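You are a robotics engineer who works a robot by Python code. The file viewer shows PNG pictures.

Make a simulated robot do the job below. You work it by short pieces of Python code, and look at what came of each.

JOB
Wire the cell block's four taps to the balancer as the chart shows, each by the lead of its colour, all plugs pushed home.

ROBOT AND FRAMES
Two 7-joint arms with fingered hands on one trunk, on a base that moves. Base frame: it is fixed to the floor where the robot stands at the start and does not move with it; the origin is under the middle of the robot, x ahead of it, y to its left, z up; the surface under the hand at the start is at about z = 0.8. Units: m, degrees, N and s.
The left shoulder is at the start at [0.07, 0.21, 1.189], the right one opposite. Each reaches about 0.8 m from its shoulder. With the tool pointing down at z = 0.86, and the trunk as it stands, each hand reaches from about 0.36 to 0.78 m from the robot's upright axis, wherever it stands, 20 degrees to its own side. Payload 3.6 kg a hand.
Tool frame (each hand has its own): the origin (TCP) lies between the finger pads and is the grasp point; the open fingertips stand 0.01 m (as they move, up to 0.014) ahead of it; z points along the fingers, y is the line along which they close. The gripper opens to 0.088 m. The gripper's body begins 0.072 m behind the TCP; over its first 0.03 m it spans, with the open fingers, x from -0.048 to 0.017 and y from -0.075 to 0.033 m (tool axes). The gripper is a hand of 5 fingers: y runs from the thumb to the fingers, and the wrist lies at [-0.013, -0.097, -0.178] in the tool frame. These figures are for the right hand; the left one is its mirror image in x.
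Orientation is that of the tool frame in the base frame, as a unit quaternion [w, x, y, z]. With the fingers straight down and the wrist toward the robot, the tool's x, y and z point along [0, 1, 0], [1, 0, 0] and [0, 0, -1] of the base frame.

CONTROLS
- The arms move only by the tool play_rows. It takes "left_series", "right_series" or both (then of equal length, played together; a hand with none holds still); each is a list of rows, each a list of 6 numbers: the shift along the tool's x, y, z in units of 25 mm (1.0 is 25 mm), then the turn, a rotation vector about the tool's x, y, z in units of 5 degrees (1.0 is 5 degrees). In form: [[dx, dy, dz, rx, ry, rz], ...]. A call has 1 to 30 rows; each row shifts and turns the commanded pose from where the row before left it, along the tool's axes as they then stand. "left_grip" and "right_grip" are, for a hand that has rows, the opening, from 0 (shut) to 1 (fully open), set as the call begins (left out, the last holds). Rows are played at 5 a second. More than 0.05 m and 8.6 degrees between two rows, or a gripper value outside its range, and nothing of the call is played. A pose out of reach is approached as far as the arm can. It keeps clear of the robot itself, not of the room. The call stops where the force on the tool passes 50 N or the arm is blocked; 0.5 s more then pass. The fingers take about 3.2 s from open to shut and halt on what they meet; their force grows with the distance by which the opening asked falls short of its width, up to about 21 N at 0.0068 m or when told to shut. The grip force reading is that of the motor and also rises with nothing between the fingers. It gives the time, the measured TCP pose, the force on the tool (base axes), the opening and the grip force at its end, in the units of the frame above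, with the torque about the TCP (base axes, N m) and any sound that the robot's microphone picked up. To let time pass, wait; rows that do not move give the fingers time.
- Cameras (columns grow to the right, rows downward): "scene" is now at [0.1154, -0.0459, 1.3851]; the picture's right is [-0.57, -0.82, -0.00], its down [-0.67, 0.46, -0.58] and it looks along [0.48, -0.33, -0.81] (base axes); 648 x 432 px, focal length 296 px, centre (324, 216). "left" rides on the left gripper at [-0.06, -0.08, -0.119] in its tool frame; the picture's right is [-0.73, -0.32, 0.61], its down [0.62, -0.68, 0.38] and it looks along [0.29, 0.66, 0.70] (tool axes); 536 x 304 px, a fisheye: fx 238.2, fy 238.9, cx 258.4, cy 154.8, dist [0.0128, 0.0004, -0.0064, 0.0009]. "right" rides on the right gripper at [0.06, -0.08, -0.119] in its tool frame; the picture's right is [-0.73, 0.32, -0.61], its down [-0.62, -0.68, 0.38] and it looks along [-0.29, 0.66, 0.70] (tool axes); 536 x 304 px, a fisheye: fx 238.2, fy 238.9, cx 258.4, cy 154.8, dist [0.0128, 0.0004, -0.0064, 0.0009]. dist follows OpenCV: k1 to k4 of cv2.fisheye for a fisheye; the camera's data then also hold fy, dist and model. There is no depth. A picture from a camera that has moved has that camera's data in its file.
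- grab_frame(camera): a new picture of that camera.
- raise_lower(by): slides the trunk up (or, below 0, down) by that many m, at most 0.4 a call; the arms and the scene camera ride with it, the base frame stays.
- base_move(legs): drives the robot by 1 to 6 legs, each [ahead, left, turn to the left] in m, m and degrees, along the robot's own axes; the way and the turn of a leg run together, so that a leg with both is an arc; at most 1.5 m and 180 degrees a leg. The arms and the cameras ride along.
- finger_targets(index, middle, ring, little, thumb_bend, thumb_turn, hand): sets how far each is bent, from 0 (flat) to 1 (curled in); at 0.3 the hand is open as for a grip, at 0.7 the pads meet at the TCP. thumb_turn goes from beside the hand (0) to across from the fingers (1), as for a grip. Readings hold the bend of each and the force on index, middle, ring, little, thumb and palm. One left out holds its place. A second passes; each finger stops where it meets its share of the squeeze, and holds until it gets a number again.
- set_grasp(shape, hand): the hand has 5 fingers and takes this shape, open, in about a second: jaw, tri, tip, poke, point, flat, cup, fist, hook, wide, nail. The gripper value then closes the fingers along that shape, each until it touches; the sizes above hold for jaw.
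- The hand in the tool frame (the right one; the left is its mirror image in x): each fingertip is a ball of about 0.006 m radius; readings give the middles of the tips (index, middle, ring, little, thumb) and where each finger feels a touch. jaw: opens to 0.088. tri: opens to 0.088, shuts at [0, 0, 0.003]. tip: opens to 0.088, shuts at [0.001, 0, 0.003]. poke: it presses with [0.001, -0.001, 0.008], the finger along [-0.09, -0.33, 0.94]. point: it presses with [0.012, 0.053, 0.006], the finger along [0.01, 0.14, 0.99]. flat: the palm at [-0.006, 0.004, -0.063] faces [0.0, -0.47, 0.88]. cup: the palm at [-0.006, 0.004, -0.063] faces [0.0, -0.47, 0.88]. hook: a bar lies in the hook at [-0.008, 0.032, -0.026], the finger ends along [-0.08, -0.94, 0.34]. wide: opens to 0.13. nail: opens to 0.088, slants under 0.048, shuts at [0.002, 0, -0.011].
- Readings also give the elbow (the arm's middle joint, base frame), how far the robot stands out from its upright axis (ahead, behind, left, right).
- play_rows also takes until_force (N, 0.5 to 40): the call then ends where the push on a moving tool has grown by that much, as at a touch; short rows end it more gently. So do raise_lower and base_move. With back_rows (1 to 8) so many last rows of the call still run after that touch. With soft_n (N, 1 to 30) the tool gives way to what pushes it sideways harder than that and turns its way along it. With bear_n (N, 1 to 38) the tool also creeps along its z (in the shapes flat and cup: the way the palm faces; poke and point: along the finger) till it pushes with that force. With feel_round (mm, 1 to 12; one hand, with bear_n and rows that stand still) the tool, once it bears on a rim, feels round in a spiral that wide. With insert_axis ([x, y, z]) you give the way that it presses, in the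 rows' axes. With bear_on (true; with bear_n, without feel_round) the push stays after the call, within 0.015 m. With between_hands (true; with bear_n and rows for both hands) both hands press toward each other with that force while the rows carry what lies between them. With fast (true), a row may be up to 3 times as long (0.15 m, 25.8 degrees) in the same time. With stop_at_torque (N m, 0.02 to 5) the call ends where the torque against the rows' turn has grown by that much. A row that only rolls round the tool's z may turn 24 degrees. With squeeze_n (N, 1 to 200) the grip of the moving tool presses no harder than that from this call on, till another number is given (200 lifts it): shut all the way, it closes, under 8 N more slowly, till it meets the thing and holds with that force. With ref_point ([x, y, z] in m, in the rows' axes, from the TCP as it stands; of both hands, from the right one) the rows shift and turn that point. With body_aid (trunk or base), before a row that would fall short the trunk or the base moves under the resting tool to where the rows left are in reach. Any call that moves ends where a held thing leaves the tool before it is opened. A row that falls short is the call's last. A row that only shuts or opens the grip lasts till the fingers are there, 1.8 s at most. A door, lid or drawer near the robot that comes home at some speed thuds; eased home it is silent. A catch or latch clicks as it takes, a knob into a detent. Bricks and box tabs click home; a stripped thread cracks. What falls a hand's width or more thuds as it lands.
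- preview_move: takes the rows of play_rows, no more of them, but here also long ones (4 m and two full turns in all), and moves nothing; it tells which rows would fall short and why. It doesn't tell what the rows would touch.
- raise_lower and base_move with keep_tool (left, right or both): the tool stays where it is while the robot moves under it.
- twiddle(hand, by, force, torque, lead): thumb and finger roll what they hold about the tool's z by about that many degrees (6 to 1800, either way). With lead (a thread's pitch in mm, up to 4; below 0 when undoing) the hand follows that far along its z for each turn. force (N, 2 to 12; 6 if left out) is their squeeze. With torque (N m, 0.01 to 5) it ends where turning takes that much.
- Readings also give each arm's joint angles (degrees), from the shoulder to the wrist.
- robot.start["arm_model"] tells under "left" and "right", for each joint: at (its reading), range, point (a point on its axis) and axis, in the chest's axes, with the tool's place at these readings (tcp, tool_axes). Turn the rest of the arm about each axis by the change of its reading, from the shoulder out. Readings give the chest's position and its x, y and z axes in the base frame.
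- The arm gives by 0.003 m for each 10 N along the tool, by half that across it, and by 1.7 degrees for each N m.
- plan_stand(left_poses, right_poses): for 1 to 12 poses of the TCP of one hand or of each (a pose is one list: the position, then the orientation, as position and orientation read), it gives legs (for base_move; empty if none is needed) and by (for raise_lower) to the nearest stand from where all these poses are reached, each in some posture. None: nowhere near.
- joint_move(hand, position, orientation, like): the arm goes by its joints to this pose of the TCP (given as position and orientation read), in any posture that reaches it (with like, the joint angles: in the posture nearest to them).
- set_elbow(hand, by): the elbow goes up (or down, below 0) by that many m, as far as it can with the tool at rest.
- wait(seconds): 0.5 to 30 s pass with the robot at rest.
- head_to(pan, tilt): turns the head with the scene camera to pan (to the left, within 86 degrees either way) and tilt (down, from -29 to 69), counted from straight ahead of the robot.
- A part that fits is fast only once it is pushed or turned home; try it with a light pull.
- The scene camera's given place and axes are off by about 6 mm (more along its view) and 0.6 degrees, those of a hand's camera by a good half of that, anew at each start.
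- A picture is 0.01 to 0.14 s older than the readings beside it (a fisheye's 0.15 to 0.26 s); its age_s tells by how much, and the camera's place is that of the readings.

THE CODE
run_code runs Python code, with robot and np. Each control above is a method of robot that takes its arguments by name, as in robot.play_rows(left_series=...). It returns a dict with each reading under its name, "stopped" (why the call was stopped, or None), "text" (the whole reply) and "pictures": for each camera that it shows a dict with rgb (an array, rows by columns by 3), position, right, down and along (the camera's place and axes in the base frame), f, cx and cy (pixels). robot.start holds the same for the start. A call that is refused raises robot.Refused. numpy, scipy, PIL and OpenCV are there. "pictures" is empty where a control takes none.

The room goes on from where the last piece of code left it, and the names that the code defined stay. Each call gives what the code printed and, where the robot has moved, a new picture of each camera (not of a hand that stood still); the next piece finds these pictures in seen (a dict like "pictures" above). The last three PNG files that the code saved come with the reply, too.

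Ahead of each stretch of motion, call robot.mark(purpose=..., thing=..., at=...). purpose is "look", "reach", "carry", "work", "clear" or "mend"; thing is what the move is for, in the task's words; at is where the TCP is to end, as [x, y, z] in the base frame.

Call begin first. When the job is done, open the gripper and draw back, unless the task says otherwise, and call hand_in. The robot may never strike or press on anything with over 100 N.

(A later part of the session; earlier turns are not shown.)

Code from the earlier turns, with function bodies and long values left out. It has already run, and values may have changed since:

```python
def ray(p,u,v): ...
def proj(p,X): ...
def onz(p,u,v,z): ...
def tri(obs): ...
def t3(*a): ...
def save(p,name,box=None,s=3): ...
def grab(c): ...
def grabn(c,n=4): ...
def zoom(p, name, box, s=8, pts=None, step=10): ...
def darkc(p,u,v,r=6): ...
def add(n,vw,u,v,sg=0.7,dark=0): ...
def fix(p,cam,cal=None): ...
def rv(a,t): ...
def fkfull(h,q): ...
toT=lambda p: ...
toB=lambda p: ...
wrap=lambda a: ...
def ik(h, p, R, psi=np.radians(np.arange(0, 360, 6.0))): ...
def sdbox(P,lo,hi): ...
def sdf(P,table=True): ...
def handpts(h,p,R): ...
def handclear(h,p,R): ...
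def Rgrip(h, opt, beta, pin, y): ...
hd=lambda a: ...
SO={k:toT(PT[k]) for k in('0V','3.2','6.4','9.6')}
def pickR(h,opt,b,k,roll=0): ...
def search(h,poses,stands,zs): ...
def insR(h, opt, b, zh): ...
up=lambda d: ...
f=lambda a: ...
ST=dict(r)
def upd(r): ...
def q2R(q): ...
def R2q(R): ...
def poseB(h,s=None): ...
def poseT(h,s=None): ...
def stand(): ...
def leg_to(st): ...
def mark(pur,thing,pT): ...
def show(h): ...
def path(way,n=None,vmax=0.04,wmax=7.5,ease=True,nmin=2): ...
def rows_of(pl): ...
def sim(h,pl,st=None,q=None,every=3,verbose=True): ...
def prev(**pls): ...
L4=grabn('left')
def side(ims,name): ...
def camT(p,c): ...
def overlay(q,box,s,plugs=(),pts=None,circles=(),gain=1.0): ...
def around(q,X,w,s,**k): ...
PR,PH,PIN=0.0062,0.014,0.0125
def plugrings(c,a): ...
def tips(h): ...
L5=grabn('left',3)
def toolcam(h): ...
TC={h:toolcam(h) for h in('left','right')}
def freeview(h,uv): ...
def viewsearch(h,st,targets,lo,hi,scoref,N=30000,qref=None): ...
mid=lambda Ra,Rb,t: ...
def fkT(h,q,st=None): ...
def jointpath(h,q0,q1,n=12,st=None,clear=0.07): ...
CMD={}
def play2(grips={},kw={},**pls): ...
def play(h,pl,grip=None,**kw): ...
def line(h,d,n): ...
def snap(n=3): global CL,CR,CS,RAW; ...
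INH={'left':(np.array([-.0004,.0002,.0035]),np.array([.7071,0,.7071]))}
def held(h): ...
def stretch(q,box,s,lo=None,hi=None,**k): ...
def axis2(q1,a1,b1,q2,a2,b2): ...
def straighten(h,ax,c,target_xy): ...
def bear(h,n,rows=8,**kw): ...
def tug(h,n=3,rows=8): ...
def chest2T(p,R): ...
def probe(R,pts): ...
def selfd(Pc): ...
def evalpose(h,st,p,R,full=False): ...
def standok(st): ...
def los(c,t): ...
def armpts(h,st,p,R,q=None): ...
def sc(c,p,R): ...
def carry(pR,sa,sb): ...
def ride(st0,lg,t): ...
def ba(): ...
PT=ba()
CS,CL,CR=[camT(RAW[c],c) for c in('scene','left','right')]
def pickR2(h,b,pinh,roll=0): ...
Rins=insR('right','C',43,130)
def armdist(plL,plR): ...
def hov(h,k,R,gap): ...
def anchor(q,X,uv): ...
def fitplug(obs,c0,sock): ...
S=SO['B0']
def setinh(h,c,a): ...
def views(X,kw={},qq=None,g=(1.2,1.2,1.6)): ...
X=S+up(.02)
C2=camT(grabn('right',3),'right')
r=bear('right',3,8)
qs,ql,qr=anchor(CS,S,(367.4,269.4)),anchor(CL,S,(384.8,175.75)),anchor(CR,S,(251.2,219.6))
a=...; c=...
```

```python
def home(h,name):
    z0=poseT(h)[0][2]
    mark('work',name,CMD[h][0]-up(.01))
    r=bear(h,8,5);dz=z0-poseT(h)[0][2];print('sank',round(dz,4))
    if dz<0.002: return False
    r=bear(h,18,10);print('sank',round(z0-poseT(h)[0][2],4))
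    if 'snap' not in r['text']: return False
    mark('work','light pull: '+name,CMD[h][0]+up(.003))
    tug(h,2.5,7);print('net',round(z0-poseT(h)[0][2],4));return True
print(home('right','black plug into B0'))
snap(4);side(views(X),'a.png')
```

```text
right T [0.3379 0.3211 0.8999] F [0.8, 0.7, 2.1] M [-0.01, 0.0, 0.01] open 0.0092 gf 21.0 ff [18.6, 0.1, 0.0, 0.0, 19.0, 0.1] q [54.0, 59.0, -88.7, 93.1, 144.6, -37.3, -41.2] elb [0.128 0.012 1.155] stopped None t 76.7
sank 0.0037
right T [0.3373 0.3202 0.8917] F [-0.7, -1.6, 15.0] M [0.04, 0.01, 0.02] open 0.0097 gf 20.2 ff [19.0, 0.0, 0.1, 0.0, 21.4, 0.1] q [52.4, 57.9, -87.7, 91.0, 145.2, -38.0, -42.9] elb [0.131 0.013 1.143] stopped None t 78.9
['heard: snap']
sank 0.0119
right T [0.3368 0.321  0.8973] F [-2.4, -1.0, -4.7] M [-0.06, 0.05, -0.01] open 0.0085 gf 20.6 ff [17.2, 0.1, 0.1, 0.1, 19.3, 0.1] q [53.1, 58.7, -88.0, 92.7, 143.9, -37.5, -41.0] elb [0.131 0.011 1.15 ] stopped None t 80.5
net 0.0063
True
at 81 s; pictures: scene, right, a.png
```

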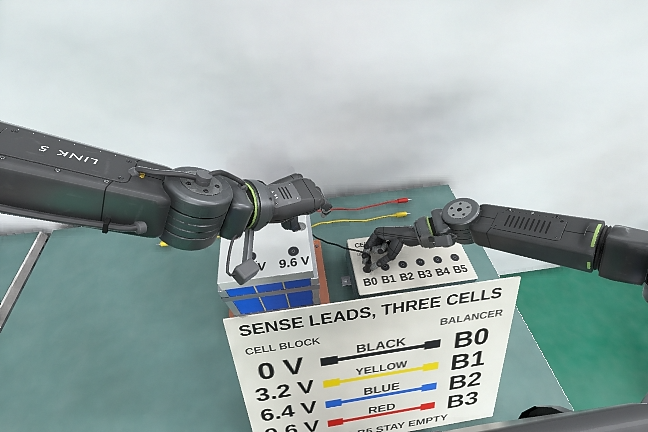

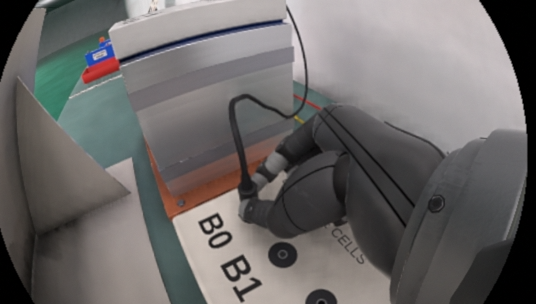

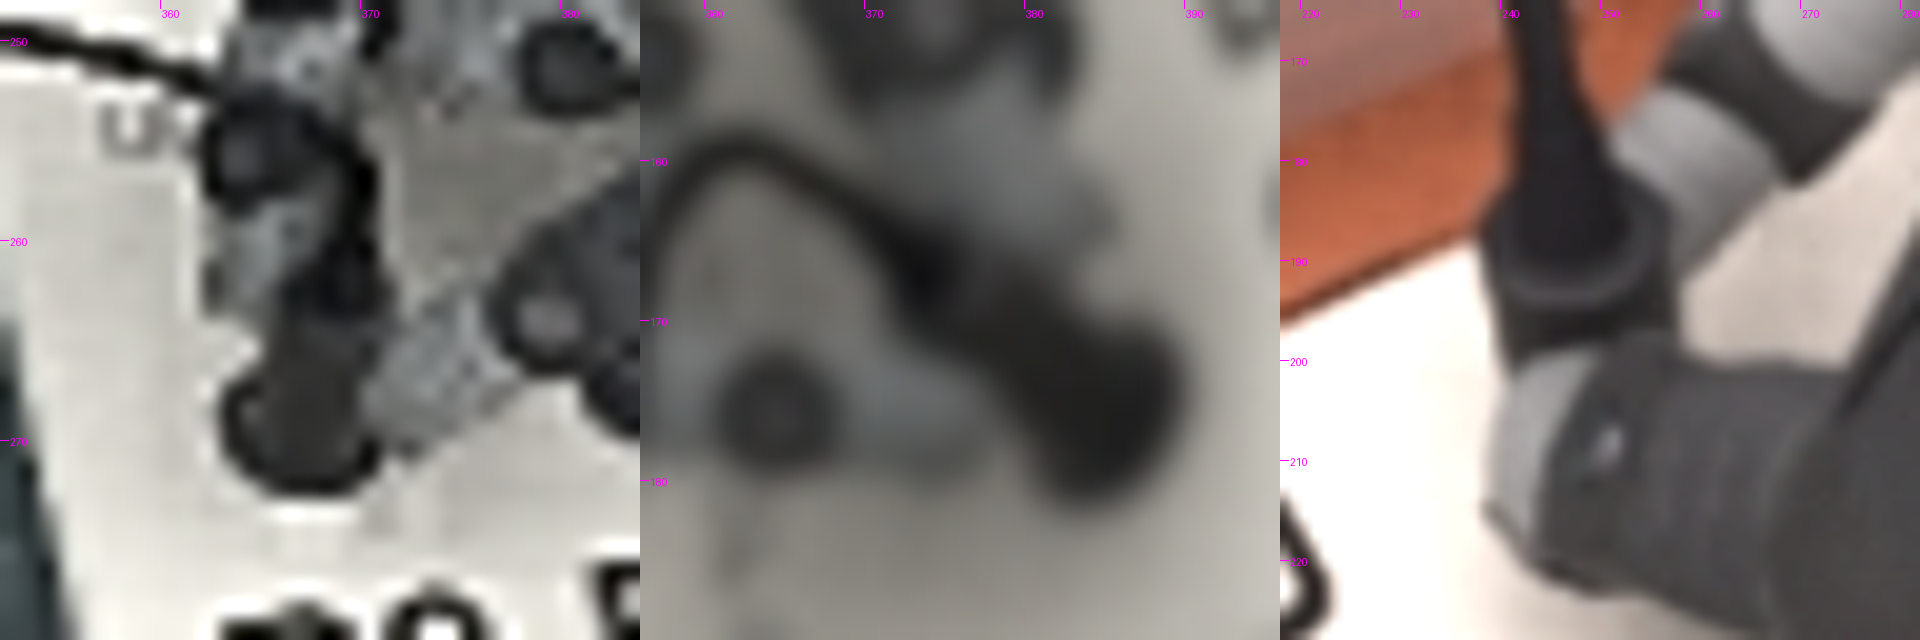

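```python
def chain(pts,rs,n=4):
    o=[]
    for i in range(len(pts)-1):
        for t in np.linspace(0,1,n,endpoint=False):o.append(np.r_[np.array(pts[i])*(1-t)+np.array(pts[i+1])*t,rs[i]*(1-t)+rs[i+1]*t])
    return o+[np.r_[pts[-1],rs[-1]]]
FINE=np.array(chain([(0,.016,.0025),(.002,.028,-.013),(.005,.032,-.036),(.008,.014,-.068)],[.006,.007,.008,.012])+chain([(0,-.015,.002),(0,-.023,-.017),(0,-.038,-.04),(0,-.03,-.075)],[.007,.008,.01,.017])+
 chain([(-.007,-.002,-.048),(-.009,.003,-.028),(-.01,.022,-.028),(-.01,.016,-.066)],[.006,.007,.008,.012])+chain([(-.021,-.005,-.054),(-.024,-.001,-.034),(-.027,.017,-.032),(-.025,.013,-.068)],[.006,.007,.008,.012])+chain([(-.03,-.006,-.058),(-.035,-.004,-.041),(-.039,.01,-.04),(-.037,.008,-.073)],[.006,.007,.008,.011])+
 [[0,-.015,-.088,.02],[-.028,-.015,-.088,.02],[-.013,-.04,-.105,.033],[-.013,-.055,-.122,.035],[-.013,-.072,-.145,.035],[-.013,-.097,-.178,.045],[.063,-.086,-.126,.018],[.04,-.08,-.132,.01]])
def fine(h,p,R):
    H=FINE.copy()
    if h=='left':H[:,0]*=-1
    return p+H[:,:3]@R.T,H[:,3]
def plugclear(h,p,R,occ,top=.04):
    Pp,r=fine(h,p,R);m=9
    for k in occ:
        d=Pp-SO[k];d[:,2]-=np.clip(d[:,2],0,top);m=min(m,(np.linalg.norm(d,axis=1)-r-(.006 if top<.05 else .002)).min())
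    return m
def fineclear(h,p,R):
    Pp,r=fine(h,p,R);return (sdf(Pp)-r).min()
def sweep(h,k,b,occ,zhs,st=None):
    print(h,k,b,occ)
    for zh in zhs:
        p,R=SO[k]+up(.018),insR(h,'C',b,zh);e=evalpose(h,st or stand(),p,R)
        Pp,r=fine(h,p,R);hi=Pp[:,2]>p[2]+.03
        print('   zh',zh,'plug %.3f cord %.3f room %.3f arm %.3f'%(plugclear(h,p,R,occ),plugclear(h,p,R,occ,.075),(sdf(Pp)-r)[hi].min(),e[0]),None if e[1] is None else e[1].round(0))
sweep('left','9.6',45,['0V','3.2','6.4'],range(-200,21,20))
sweep('left','3.2',45,['0V','9.6'],range(-140,-39,20))
sweep('left','6.4',58,['0V','3.2','9.6'],range(-160,1,20))
sweep('right','B2',58,['B0','B1','B3'],range(100,201,20))
sweep('right','B1',43,['B0','B3'],range(110,181,20))
```

```text
left 9.6 45 ['0V', '3.2', '6.4']
   zh -200 plug 0.008 cord -0.015 room 0.036 arm -1.000 None
   zh -180 plug 0.003 cord -0.011 room 0.036 arm 0.030 [  86.   24. -106.   78.  149.  -71.  -40.]
   zh -160 plug 0.008 cord 0.002 room 0.036 arm 0.075 [ 77.  37. -93.  93. 134. -56. -19.]
   zh -140 plug 0.011 cord 0.005 room 0.036 arm 0.110 [ 68.  46. -84. 107. 113. -41.   7.]
   zh -120 plug 0.008 cord -0.015 room 0.036 arm 0.070 [ 32.  40. -44. 121.  70. -56.  40.]
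   zh -100 plug -0.004 cord -0.014 room 0.036 arm 0.037 [ 15.  29. -31. 132.  41. -68.  58.]
   zh -80 plug -0.011 cord -0.007 room 0.027 arm 0.016 [ 11.  25. -37. 139.  13. -76.  80.]
   zh -60 plug 0.007 cord 0.010 room 0.010 arm 0.008 [ 119.    2. -144.  140.   21.  -78. -151.]
   zh -40 plug 0.024 cord 0.026 room 0.004 arm 0.015 [ 127.  -17. -141.  134.   50.  -76. -132.]
   zh -20 plug 0.026 cord 0.029 room 0.004 arm -1.000 None
   zh 0 plug 0.034 cord 0.038 room 0.010 arm -1.000 None
   zh 20 plug 0.041 cord 0.045 room 0.027 arm -1.000 None
left 3.2 45 ['0V', '9.6']
   zh -140 plug 0.023 cord 0.027 room 0.036 arm 0.108 [ 71.  57. -87. 108. 126. -45.  -7.]
   zh -120 plug 0.044 cord 0.047 room 0.036 arm 0.070 [ 25.  50. -34. 121.  84. -56.  27.]
   zh -100 plug 0.052 cord 0.056 room 0.036 arm 0.034 [  5.  32. -13. 133.  55. -69.  44.]
   zh -80 plug 0.059 cord 0.063 room 0.036 arm 0.007 [ -4.  17. -11. 142.  27. -78.  55.]
   zh -60 plug 0.055 cord 0.059 room 0.021 arm -1.000 None
   zh -40 plug 0.050 cord 0.054 room 0.004 arm 0.000 [-15. -10. -27. 144. -35. -79.  71.]
left 6.4 58 ['0V', '3.2', '9.6']
   zh -160 plug 0.019 cord 0.021 room 0.041 arm 0.065 [  88.   29. -105.   73.  142.  -59.  -36.]
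   zh -140 plug 0.019 cord 0.001 room 0.041 arm 0.116 [ 85.  38. -99.  89. 123. -42.  -8.]
   zh -120 plug 0.019 cord -0.009 room 0.041 arm 0.125 [ 79.  44. -92. 102.  88. -36.  36.]
   zh -100 plug 0.009 cord -0.017 room 0.041 arm 0.093 [ 65.  45. -76. 113.  52. -49.  74.]
   zh -80 plug -0.002 cord -0.007 room 0.041 arm 0.073 [  86.   41. -103.  120.   33.  -56.  120.]
   zh -60 plug 0.013 cord 0.007 room 0.041 arm 0.037 [ 103.   28. -122.  121.   35.  -69.  155.]
   zh -40 plug 0.027 cord 0.014 room 0.041 arm 0.008 [ 124.   -1. -143.  117.   57.  -61. -169.]
   zh -20 plug 0.026 cord 0.001 room 0.041 arm 0.020 [ 122.   -8. -140.  108.   77.  -69. -165.]
   zh 0 plug 0.023 cord 0.009 room 0.041 arm 0.014 [ 122.  -17. -142.   96.   99.  -73. -163.]
right B2 58 ['B0', 'B1', 'B3']
   zh 100 plug -0.007 cord -0.003 room 0.020 arm 0.018 [  88.   71. -134.  113.    6.   -5.  111.]
   zh 120 plug 0.006 cord -0.006 room 0.040 arm 0.053 [  77.   69. -117.  103.  139.  -21.  -35.]
   zh 140 plug -0.005 cord -0.009 room 0.040 arm 0.073 [  70.   63. -104.   91.  138.  -43.  -47.]
   zh 160 plug -0.008 cord -0.006 room 0.040 arm 0.063 [  72.   55. -106.   80.  139.  -60.  -60.]
   zh 180 plug 0.000 cord 0.004 room 0.040 arm 0.031 [  83.   43. -123.   71.  148.  -71.  -78.]
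   zh 200 plug -0.005 cord -0.004 room 0.040 arm 0.010 [  90.   28. -142.   64.  159.  -78.  -96.]
right B1 43 ['B0', 'B3']
   zh 110 plug -0.003 cord -0.018 room 0.036 arm 0.036 [ 45.  68. -83. 102. 139. -21. -27.]
   zh 130 plug 0.009 cord -0.008 room 0.036 arm 0.057 [ 56.  61. -90.  89. 144. -44. -40.]
   zh 150 plug 0.014 cord 0.018 room 0.036 arm 0.052 [ 63.  51. -96.  75. 144. -64. -49.]
   zh 170 plug 0.006 cord 0.010 room 0.036 arm 0.013 [  77.   36. -121.   61.  158.  -77.  -67.]
at 81 s; pictures: none, as the robot has not moved
```

```python
def elbows(h,p,R):
    o=evalpose(h,stand(),p,R,True)
    if o is None: print('unreachable');return
    Q,E,cl,sc_,jm,s=o;ii=np.argsort(Q[:,2]);print(np.round(p,3),[(int(Q[i,2]),int(Q[i,5]),float(E[i,2].round(2)),float(cl[i].round(3))) for i in ii[:22:2]])
Ry=pickR2('left',45,90,0);py=np.array([.5222,.8065,.809])
for z in(1.0,.93,.86,.81): elbows('left',np.r_[py[:2],z],Ry)
p,R=CMD['left']
wL=[(p,R),(np.array([.36,.52,1.16]),mid(R,Ry,.25)),(np.array([.46,.74,1.13]),mid(R,Ry,.65)),(np.array([.52,.815,.98]),mid(R,Ry,.93)),(py+up(.03),Ry)]
plL=path(wL);print(len(plL));sim('left',plL,every=2);print([round(float(plugclear('left',*x,['0V'],.085)),2) for x in plL])
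p,R=CMD['right'];pvR=np.array([.345,.29,1.0])
plR=[(p,R)]*5+path([(p,R),(p-R[:,2]*.06,R),(pvR,Rins)],n=10);plR+=[plR[-1]]*(len(plL)-len(plR))
print(armdist(plL,plR),proj(TC['right'],(np.array([SO['3.2'],SO['3.2']+up(.06)])-pvR)@Rins));prev(left=plL,right=plR)
```

```text
[0.522 0.806 1.   ] [(-142, -67, 1.33, 0.151), (-129, -73, 1.3, 0.149), (-114, -78, 1.26, 0.145), (-2, -79, 0.99, 0.052), (5, -74, 0.99, 0.026), (14, -68, 1.0, -0.016), (23, -62, 1.02, -0.05)]
[0.522 0.806 0.93 ] [(-146, -63, 1.3, 0.098), (-134, -68, 1.27, 0.099), (-120, -72, 1.23, 0.098), (-105, -76, 1.2, 0.096), (-89, -79, 1.16, 0.093), (-73, -80, 1.12, 0.089), (-32, -79, 1.02, 0.071), (-21, -77, 1.0, 0.065), (-12, -74, 0.99, 0.058), (-3, -69, 0.98, 0.04), (5, -64, 0.98, 0.019)]
[0.522 0.806 0.86 ] [(-143, -60, 1.24, 0.061), (-131, -64, 1.21, 0.064), (-118, -68, 1.19, 0.066), (-103, -70, 1.16, 0.067), (-88, -72, 1.12, 0.067), (-74, -73, 1.09, 0.066), (-59, -73, 1.06, 0.064), (-46, -72, 1.04, 0.06), (-34, -70, 1.01, 0.056), (-23, -67, 0.99, 0.051), (-13, -64, 0.98, 0.046)]
[0.522 0.806 0.81 ] [(-141, -57, 1.19, 0.054), (-129, -60, 1.17, 0.058), (-116, -63, 1.15, 0.06), (-103, -65, 1.12, 0.062), (-88, -66, 1.1, 0.062), (-74, -66, 1.07, 0.062), (-61, -66, 1.05, 0.06), (-48, -64, 1.03, 0.057), (-36, -62, 1.01, 0.054), (-24, -59, 0.99, 0.049), (-14, -56, 0.98, 0.044)]
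22
0 [0.336 0.435 1.075] [ 115.   31. -127.  130.   18.  -26.   77.] elb [0.24 0.84 1.37] arm 0.146 self 0.112 hand 0.065 jm 14 dq 1
2 [0.34  0.453 1.103] [ 121.   34. -125.  133.   31.  -29.   69.] elb [0.22 0.85 1.39] arm 0.173 self 0.115 hand 0.094 jm 11 dq 9
4 [0.353 0.499 1.154] [ 142.   32. -135.  135.   47.  -28.   70.] elb [0.16 0.84 1.47] arm 0.233 self 0.109 hand 0.149 jm 9 dq 11
6 [0.376 0.563 1.159] [ 147.   36. -141.  134.   56.  -34.   62.] elb [0.13 0.86 1.47] arm 0.249 self 0.117 hand 0.157 jm 6 dq 4
8 [0.408 0.64  1.151] [ 146.   44. -144.  131.   59.  -41.   51.] elb [0.12 0.9  1.44] arm 0.260 self 0.131 hand 0.163 jm 3 dq 8
10 [0.443 0.711 1.139] [ 140.   51. -143.  124.   57.  -49.   44.] elb [0.12 0.92 1.41] arm 0.268 self 0.141 hand 0.151 jm 4 dq 4
12 [0.474 0.76  1.116] [ 133.   51. -142.  116.   52.  -55.   46.] elb [0.14 0.92 1.39] arm 0.266 self 0.140 hand 0.120 jm 5 dq 5
14 [0.506 0.8   1.049] [ 116.   48. -136.  105.   42.  -60.   52.] elb [0.18 0.91 1.35] arm 0.218 self 0.139 hand 0.087 jm 11 dq 9
16 [0.52  0.815 0.973] [  98.   43. -130.   93.   34.  -66.   59.] elb [0.22 0.89 1.29] arm 0.147 self 0.133 hand 0.063 jm 15 dq 8
18 [0.522 0.813 0.899] [  85.   37. -127.   82.   29.  -66.   65.] elb [0.24 0.86 1.23] arm 0.092 self 0.126 hand 0.053 jm 15 dq 7
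20 [0.522 0.808 0.849] [  77.   32. -125.   72.   26.  -65.   67.] elb [0.25 0.84 1.19] arm 0.065 self 0.116 hand 0.040 jm 16 dq 4
21 [0.522 0.806 0.839] [  75.   30. -124.   70.   26.  -65.   68.] elb [0.25 0.83 1.18] arm 0.061 self 0.114 hand 0.038 jm 16 dq 2
[0.13, 0.13, 0.12, 0.12, 0.11, 0.09, 0.07, 0.06, 0.07, 0.1, 0.12, 0.14, 0.14, 0.12, 0.11, 0.1, 0.09, 0.09, 0.08, 0.08, 0.07, 0.07]
0.153 [[153.7682  78.9821]
 [140.7541  41.5662]]
every row is in reach
at 81 s; pictures: scene
```

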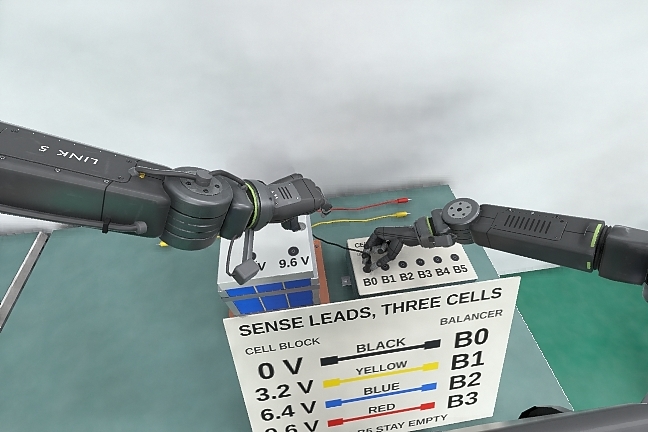

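```python
mark('reach','yellow lead, left plug',py)
play2({'right':0.27},left=plL,right=plR)
snap(4)
cy=toT(PT['yL']);cy[2]=.8063
side([around(CL,cy,40,10,plugs=[(cy,[0,1,0])],pts=tips('left')[[0,4]]),overlay(CR,(60,20,340,304),3)],'a.png')
```

```text
left T [0.5223 0.8082 0.8385] F [-0.1, -0.9, -0.6] M [0.02, 0.0, 0.0] open 0.0265 gf 0.0 ff [0.0, 0.0, 0.0, 0.1, 0.0, 0.0] q [74.7, 31.4, -122.5, 70.4, 25.0, -65.2, 66.8] elb [0.246 0.814 1.171] stopped None t 85.7
right T [0.3446 0.2898 0.9997] F [0.9, 0.2, -0.3] M [0.04, -0.01, -0.03] open 0.0242 gf 0.0 ff [0.0, 0.0, 0.0, 0.1, 0.0, 0.0] q [67.6, 67.6, -88.5, 101.5, 137.7, -46.4, -21.9] elb [ 0.113 -0.013  1.204] stopped None t 85.7
at 86 s; pictures: scene, right, left, a.png
```

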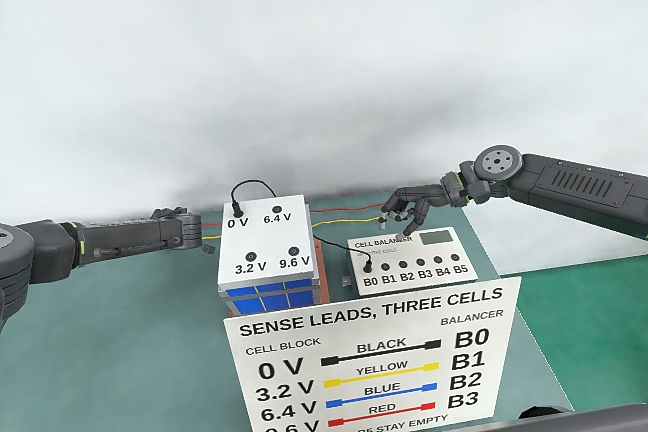

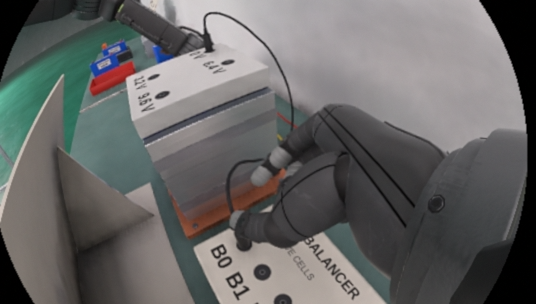

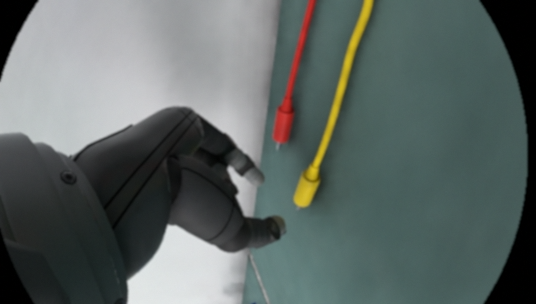

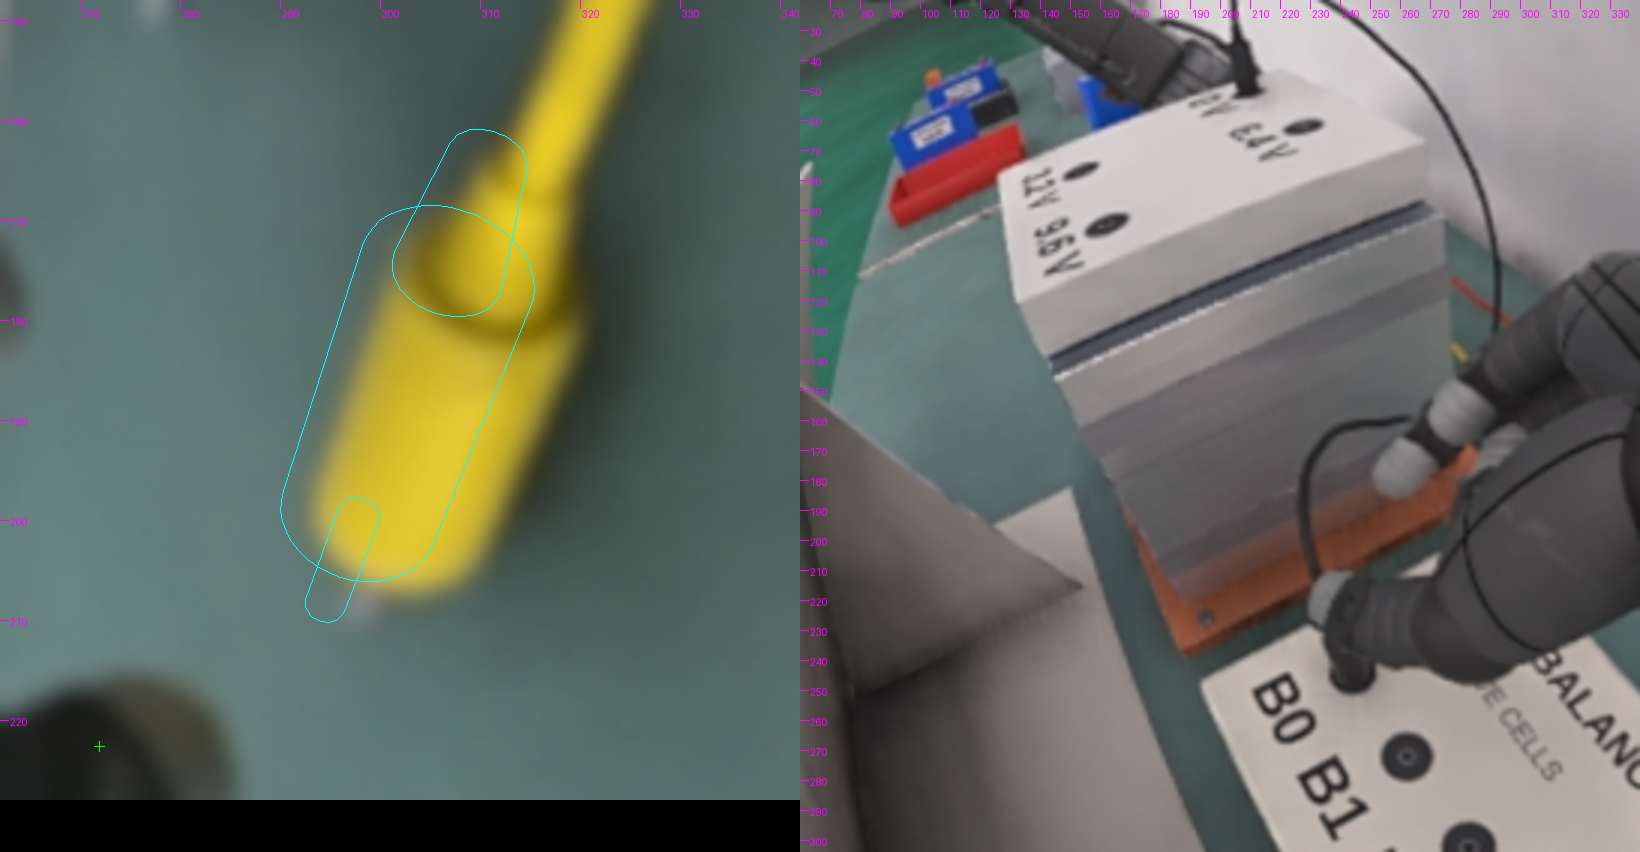

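```python
print([onz(CL,306.6,189.3,z) for z in(.8063,.8045,.803)], onz(camT(L5,'left'),275.3,194.3,.8045), onz(camT(L4,'left'),333.8,176.8,.8045))
def touchdown(h,xy,z1=.8135):
    p,R=CMD[h];q=np.r_[xy,z1]
    play(h,path([(p,R),(q,R)],vmax=.015))
    return play(h,line(h,up(-.008),5),until_force=2.0)
def pinch(h):
    pl=line(h,up(.0003),1);pl+=[pl[-1]]*3
    play(h,pl,grip=0.0);print(ST[h+'_fingertips'][0],ST[h+'_fingertips'][4],ST.get(h+'_touch'))
cy=onz(CL,306.6,189.3,.8045)
r=touchdown('left',cy[:2]+[0,-.003])
A_=camT(grabn('left',3),'left')
if r['stopped']: pinch('left')
snap(3)
side([overlay(A_,(230,155,300,240),9),overlay(CL,(230,155,300,240),9)],'a.png')
```

```text
[array([0.518 , 0.8056, 0.8063]), array([0.5199, 0.8086, 0.8045]), array([0.5215, 0.8112, 0.803 ])] [0.4759 0.896  0.8045] [0.475  0.8922 0.8045]
left T [0.519  0.807  0.8137] F [-0.3, 0.0, -0.6] M [-0.04, 0.01, -0.04] open 0.0265 gf 0.2 ff [0.0, 0.0, 0.0, 0.0, 0.0, 0.1] q [71.1, 29.3, -122.3, 65.6, 23.5, -63.1, 68.3] elb [0.246 0.808 1.151] stopped None t 86.7
left T [0.5191 0.8061 0.8098] F [0.0, -0.1, 0.6] M [0.01, -0.01, -0.02] open 0.0296 gf 0.0 ff [0.0, 0.0, 0.0, 0.0, 0.1, 0.1] q [70.4, 28.9, -122.0, 64.8, 23.2, -62.9, 68.4] elb [0.242 0.808 1.152] stopped stopped in row 5 (left hand): the force on the tool changed by as much as was asked; the commanded pose now lies on the row's line, as far along as the tool got t 88.2
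["stopped in row 5 (left hand): the force on the tool changed by as much as was asked; the commanded pose now lies on the row's line, as far along as the tool got"]
left T [0.5183 0.8074 0.8119] F [0.0, 1.6, 2.2] M [0.0, -0.02, 0.0] open 0.0065 gf 11.2 ff [11.9, 0.1, 0.1, 0.1, 9.6, 0.0] q [70.5, 28.9, -122.0, 64.8, 23.2, -63.0, 68.4] elb [0.242 0.808 1.152] stopped None t 90.5
[-0.0019, 0.008, 0.0039] [0.0002, -0.0109, 0.0031] [[-0.0024, 0.0057, 0.005], None, None, None, [-0.0007, -0.0068, 0.003]]
at 90 s; pictures: scene, left, a.png
```

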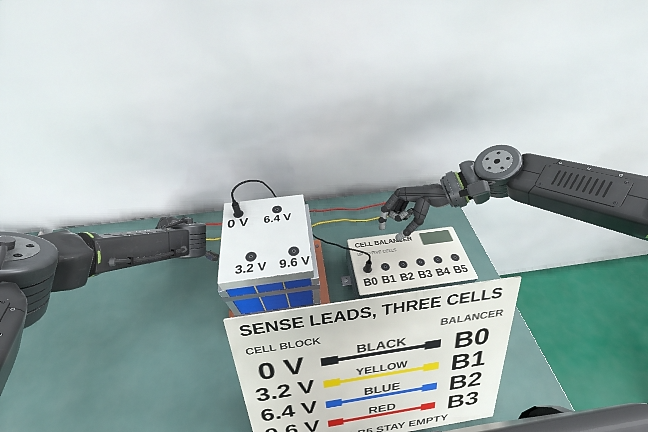

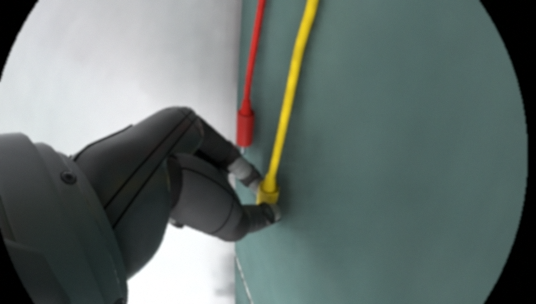

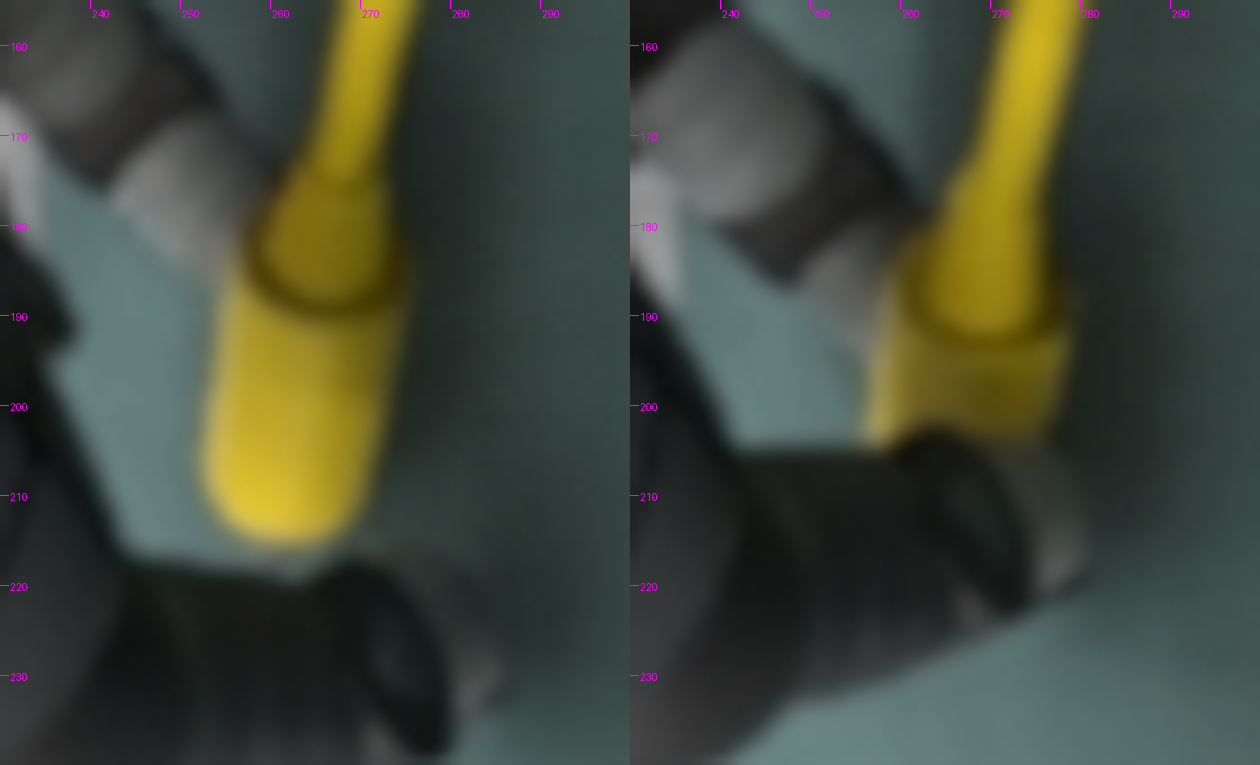

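```python
INH['left']=(np.array([-.0012,-.0005,.004]),np.array([.7071,0,.7071]))
Ri=insR('left','C',45,-122);R90=insR('left','C',45,-90);p,R=CMD['left']
wL=[(p,R),(np.array([.532,.795,.87]),R),(np.array([.562,.71,.99]),mid(R,R90,.42)),(np.array([.565,.59,1.06]),mid(R,R90,.68)),(np.array([.55,.49,1.11]),mid(R,R90,.9)),(np.array([.47,.445,1.13]),mid(R90,Ri,.3)),(np.array([.375,.49,1.11]),mid(R90,Ri,.85)),(hov('left','3.2',Ri,.015),Ri)]
plL=path(wL);print(len(plL));sim('left',plL,every=2)
# black arch points
bl=[tri([(CS,*a),(CR,*b)]) for a,b in[((233,193),(207,17)),((250,180),(222,14)),((275,196),(268,52))]];print(bl)
BA=np.array([[.426,.575,1.05],[.43,.573,1.08],[.46,.565,1.085],[.49,.555,1.06],[.505,.54,1.02],[.51,.52,.97]])
print([round(float((np.linalg.norm(fine('left',*x)[0][:,None]-BA[None],axis=2)-FINE[:,3:]).min()),3) for x in plL]);print([round(float(fineclear('left',*x)),3) for x in plL])
print([round(float(np.linalg.norm(x[0]-x[1]@INH['left'][1]*.05-[.522,.2,.807])+.025),2) for x in plL])
print(armdist(plL,[CMD['right']]*len(plL)));prev(left=plL)
side([overlay(CS,(200,160,400,290),4,pts=BA),overlay(CR,(150,0,330,130),4,pts=BA)],'a.png')
```

```text
25
0 [0.519 0.806 0.81 ] [  71.   28. -124.   64.   24.  -63.   69.] elb [0.25 0.82 1.16] arm 0.059 self 0.108 hand 0.024 jm 18 dq 2
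2 [0.525 0.802 0.84 ] [  76.   29. -124.   69.   27.  -65.   67.] elb [0.25 0.83 1.18] arm 0.057 self 0.112 hand 0.033 jm 16 dq 3
4 [0.538 0.786 0.895] [  82.   34. -119.   77.   32.  -65.   62.] elb [0.25 0.85 1.22] arm 0.079 self 0.121 hand 0.027 jm 16 dq 6
6 [0.553 0.756 0.942] [  91.   37. -120.   81.   45.  -56.   61.] elb [0.24 0.86 1.26] arm 0.129 self 0.126 hand 0.024 jm 25 dq 7
8 [0.561 0.716 0.984] [  98.   38. -120.   82.   59.  -48.   60.] elb [0.24 0.87 1.29] arm 0.156 self 0.127 hand 0.029 jm 27 dq 7
10 [0.564 0.658 1.025] [ 102.   37. -120.   83.   71.  -42.   62.] elb [0.24 0.86 1.31] arm 0.154 self 0.124 hand 0.026 jm 27 dq 5
12 [0.565 0.585 1.062] [ 105.   33. -119.   84.   80.  -36.   67.] elb [0.25 0.84 1.32] arm 0.152 self 0.118 hand 0.025 jm 28 dq 4
14 [0.556 0.512 1.099] [ 107.   30. -118.   85.   83.  -29.   76.] elb [0.25 0.83 1.33] arm 0.158 self 0.113 hand 0.034 jm 29 dq 6
16 [0.517 0.46  1.124] [ 109.   30. -118.   93.   82.  -21.   84.] elb [0.25 0.83 1.34] arm 0.182 self 0.112 hand 0.070 jm 29 dq 6
18 [0.44  0.451 1.128] [ 112.   36. -120.  107.   83.  -15.   82.] elb [0.23 0.86 1.35] arm 0.217 self 0.121 hand 0.108 jm 27 dq 10
20 [0.374 0.491 1.109] [ 101.   50. -110.  116.  105.  -22.   43.] elb [0.19 0.92 1.3 ] arm 0.204 self 0.143 hand 0.090 jm 28 dq 19
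22 [0.338 0.532 1.072] [  97.   59. -113.  121.  113.  -21.   26.] elb [0.15 0.95 1.28] arm 0.193 self 0.154 hand 0.052 jm 23 dq 9
24 [0.328 0.553 1.049] [  93.   63. -113.  121.  119.  -22.   15.] elb [0.14 0.96 1.26] arm 0.188 self 0.158 hand 0.029 jm 23 dq 4
[(array([0.4305, 0.5718, 1.0636]), [0.0017, 0.0017]), (array([0.4464, 0.5402, 1.0703]), [0.0023, 0.0023]), (array([0.4838, 0.5025, 0.9973]), [0.0103, 0.0103])]
[0.11, 0.103, 0.088, 0.07, 0.066, 0.075, 0.067, 0.061, 0.054, 0.056, 0.064, 0.075, 0.057, 0.053, 0.069, 0.079, 0.081, 0.077, 0.067, 0.055, 0.043, 0.036, 0.041, 0.046, 0.05]
[0.001, 0.011, 0.03, 0.024, 0.03, 0.025, 0.028, 0.027, 0.024, 0.022, 0.021, 0.02, 0.02, 0.023, 0.029, 0.038, 0.067, 0.105, 0.113, 0.106, 0.095, 0.077, 0.057, 0.042, 0.034]
[0.58, 0.58, 0.58, 0.57, 0.57, 0.56, 0.56, 0.55, 0.55, 0.54, 0.52, 0.51, 0.5, 0.49, 0.48, 0.48, 0.47, 0.47, 0.48, 0.49, 0.51, 0.51, 0.52, 0.52, 0.52]
0.166
every row is in reach
at 90 s; pictures: scene, a.png
```

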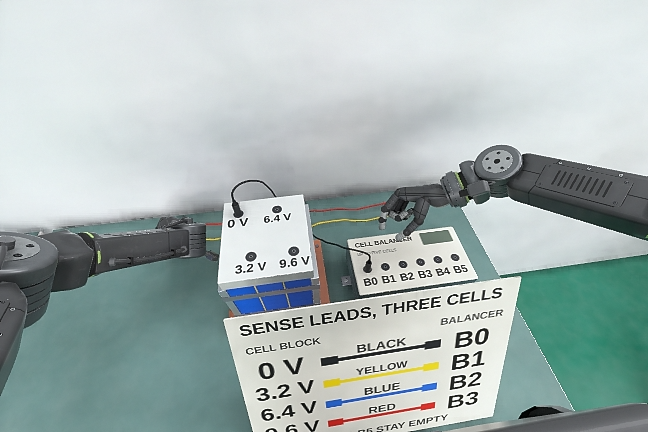

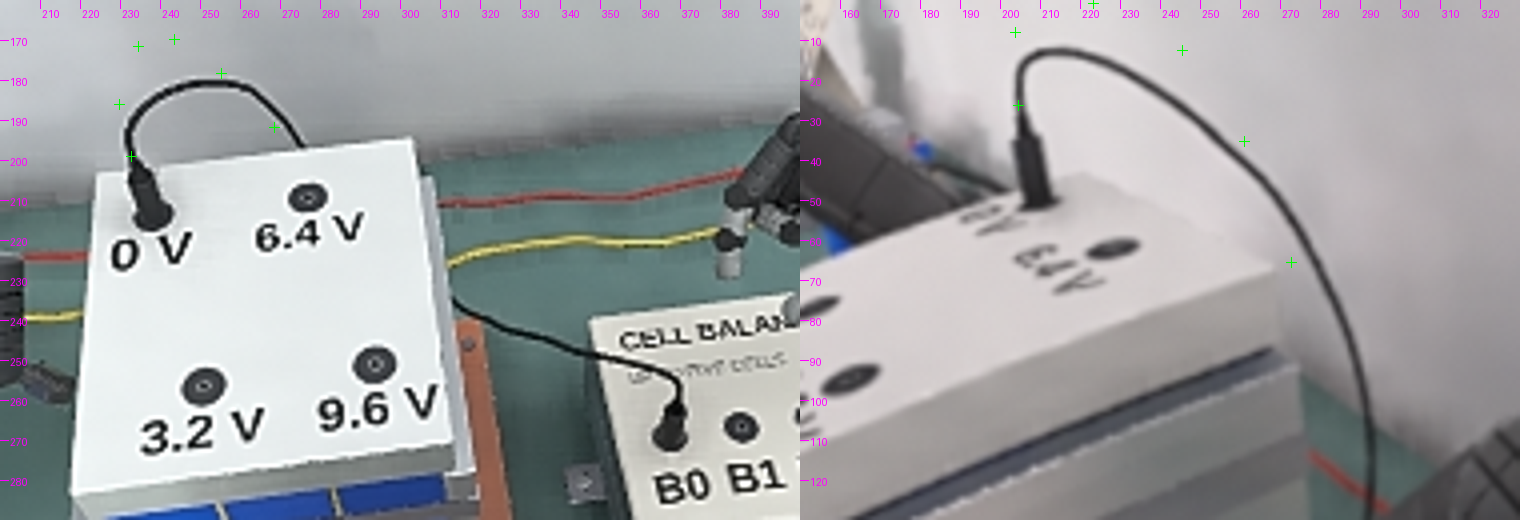

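```python
for i,x in((2,.548),(3,.55),(4,.535)):wL[i][0][0]=x
plL=path(wL)
if prev(left=plL):
    mark('carry','yellow lead to 3.2 V',wL[-1][0]);play('left',plL)
snap(6);S=SO['3.2'];X=S+up(.028);print(ST['left_fingertips'],ST.get('left_touch'))
def vw3(X,ws=(20,32,24),g=(1,1.3,1),qq=None,**kw):
    qq=qq or (CS,CL,CR);ims=[];global VB;VB=[];x0=0
    for q,w,gg in zip(qq,ws,g):
        u,v=proj(q,X);s=640//(2*w);box=(int(u)-w,int(v)-w,int(u)+w,int(v)+w)
        ims.append(overlay(q,box,s,gain=gg,**kw));VB.append((x0,box,s));x0+=ims[-1].width
    return ims
def px(x,y):
    for i in(2,1,0):
        x0,box,s=VB0[i]
        if x>=x0:return i,box[0]+(x-x0)/s,box[1]+y/s
side(vw3(X,plugs=[held('left')],circles=[(S,.009)]),'b.png');side(vw3(X),'a.png');VB0=VB
```

```text
every row is in reach
left T [0.328  0.5527 1.05  ] F [-0.1, -0.2, -0.9] M [-0.03, 0.0, 0.01] open 0.0061 gf 20.9 ff [19.7, 0.0, 0.1, 0.1, 18.9, 0.1] q [70.8, 65.1, -85.2, 121.2, 105.8, -32.5, 23.1] elb [0.132 0.944 1.208] stopped None t 95.9
[[-0.0013, 0.0074, 0.003], [0.0075, -0.0018, -0.049], [0.0222, -0.0026, -0.0541], [0.0311, -0.004, -0.0593], [0.0023, -0.0099, 0.0017]] [[-0.0006, 0.0061, 0.0031], None, None, None, [0.0016, -0.0072, 0.0029]]
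at 96 s; pictures: scene, left, b.png, a.png
```

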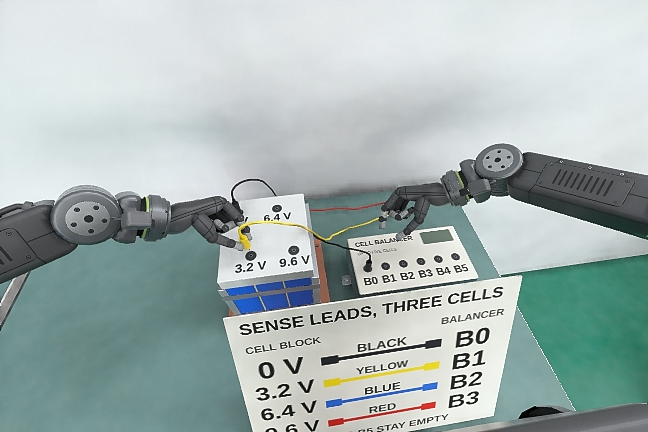

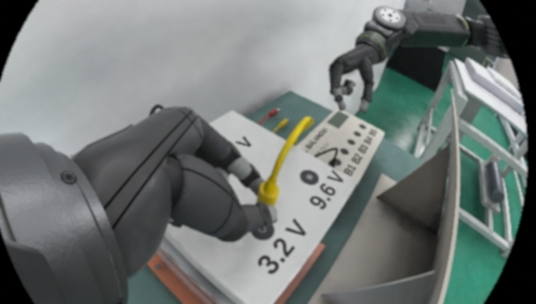

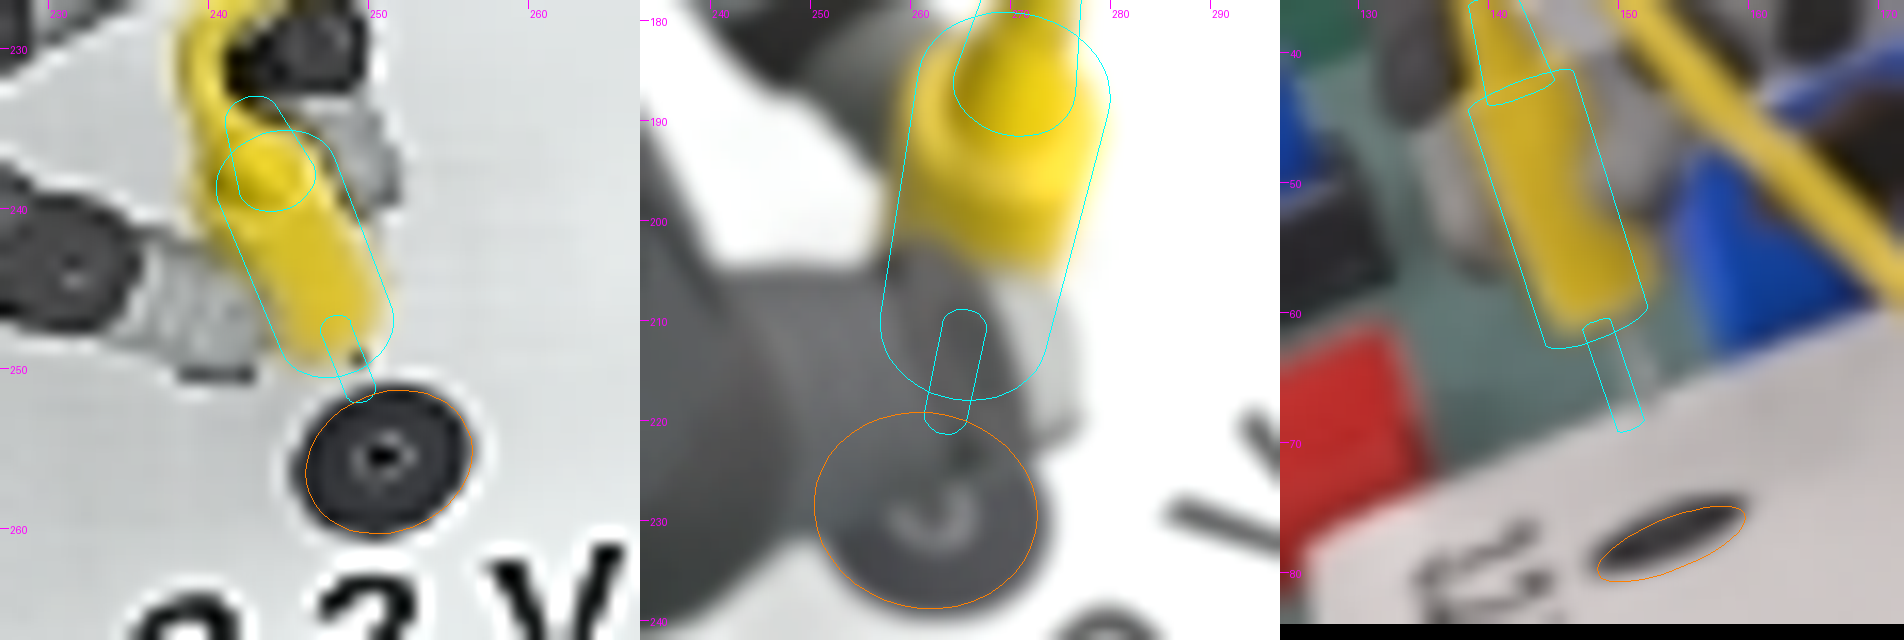

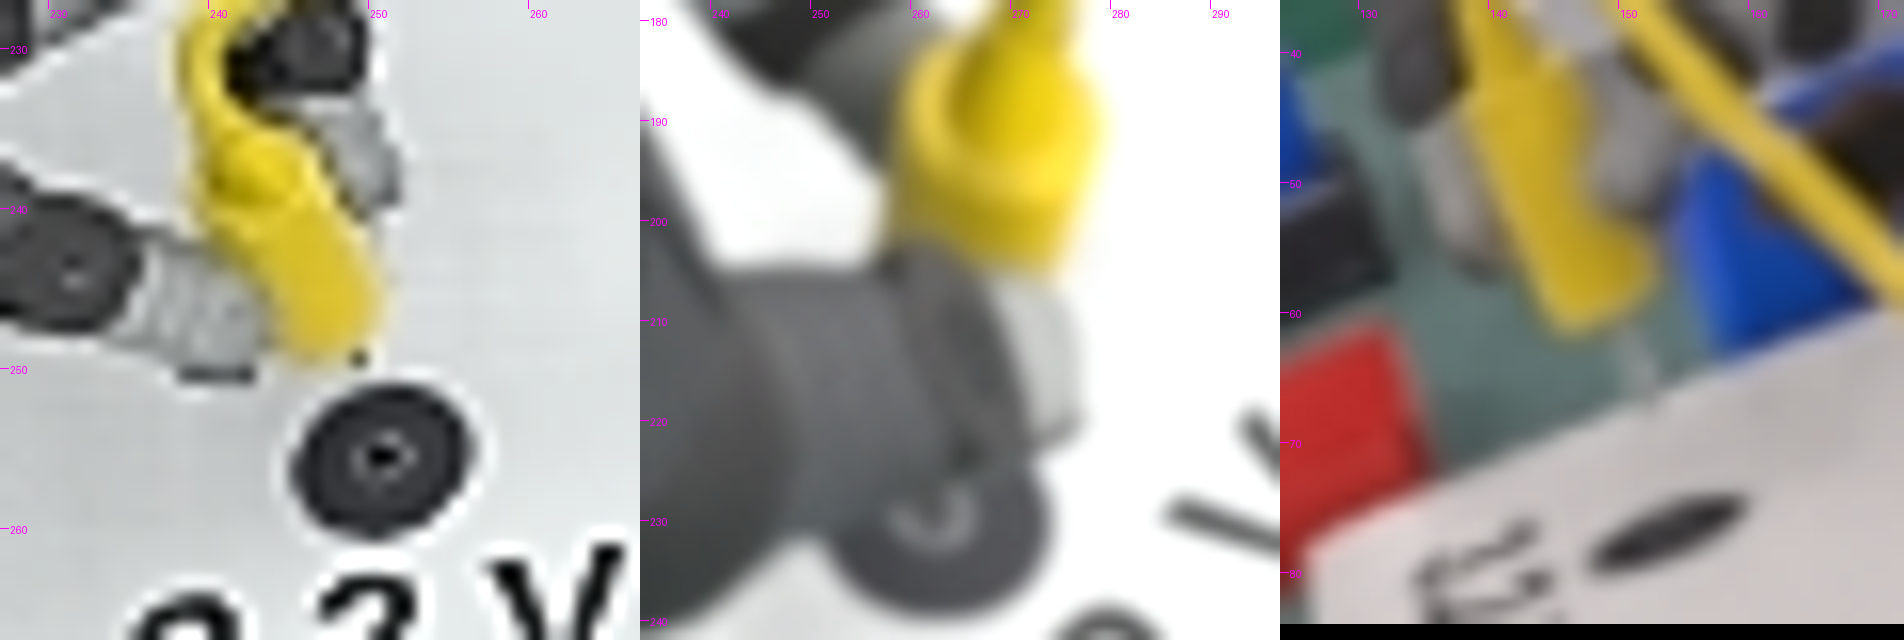

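```python
def fitpx(h,socks,obs):
    global QQ
    QQ=[CS,CL,CR]
    for xy in socks:
        i,u,v=px(*xy);QQ[i]=anchor(QQ[i],S,(u,v))
    o=[]
    for s,x,y,sg in obs:
        i,u,v=px(x,y);o.append((QQ[i],s,u,v,sg))
    c,a=fitplug(o,held(h)[0],S);setinh(h,c,a);print(INH[h]);return c,a
def look(h,dz=.02):
    global VB0,X
    snap(6);X=S+up(dz);print(ST[h+'_fingertips'][0],ST[h+'_fingertips'][4])
    side(vw3(X,plugs=[held(h)],circles=[(S,.009)]),'b.png');side(vw3(X),'a.png');VB0=VB
def approach(h,c,a,gap=.004):
    p1,R1_=straighten(h,a,c,S)
    play(h,path([CMD[h],(p1-up(c[2]-S[2]-PH-PIN-gap),R1_)],n=3));look(h)
c,a=fitpx('left',[(382,459),(938,516),(1669,534)],[(-PH,262,187,.4),(PH,322,312,.4),(None,358,358,.5),(-PH,1004,122,.4),(None,970,250,.5),(None,1030,15,.5),(PH,1607,307,.3),(-PH,1521,82,.4),(None,1640,375,.3),(None,1488,5,.4)])
approach('left',c,a)
```

```text
res [-1.1  0.8  0.5 -0.1 -0.6  0.1  0.4  0.3  0.3  0.9 -0.6  0.1 -0.  -0.5  0.6  0.1  0.1 -0. ]
centre-sock mm [ 1.2  1.2 41. ] axis [ 0.06  -0.06  -0.996] tilt 4.9 tip-sock mm [ 2.8 -0.4 14.6] sd [0.3 0.6]
(array([ 0.0003, -0.0001,  0.0032]), array([0.6912, 0.0828, 0.7179]))
left T [0.3282 0.552  1.0383] F [-0.2, -1.0, 0.3] M [0.02, 0.0, 0.0] open 0.0059 gf 9.6 ff [11.3, 0.0, 0.0, 0.0, 11.2, 0.0] q [72.4, 62.9, -86.8, 119.8, 102.8, -36.3, 28.3] elb [0.146 0.939 1.21 ] stopped None t 97.6
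[-0.0013, 0.0074, 0.003] [0.0, -0.0113, 0.0024]
at 98 s; pictures: scene, left, b.png, a.png
```

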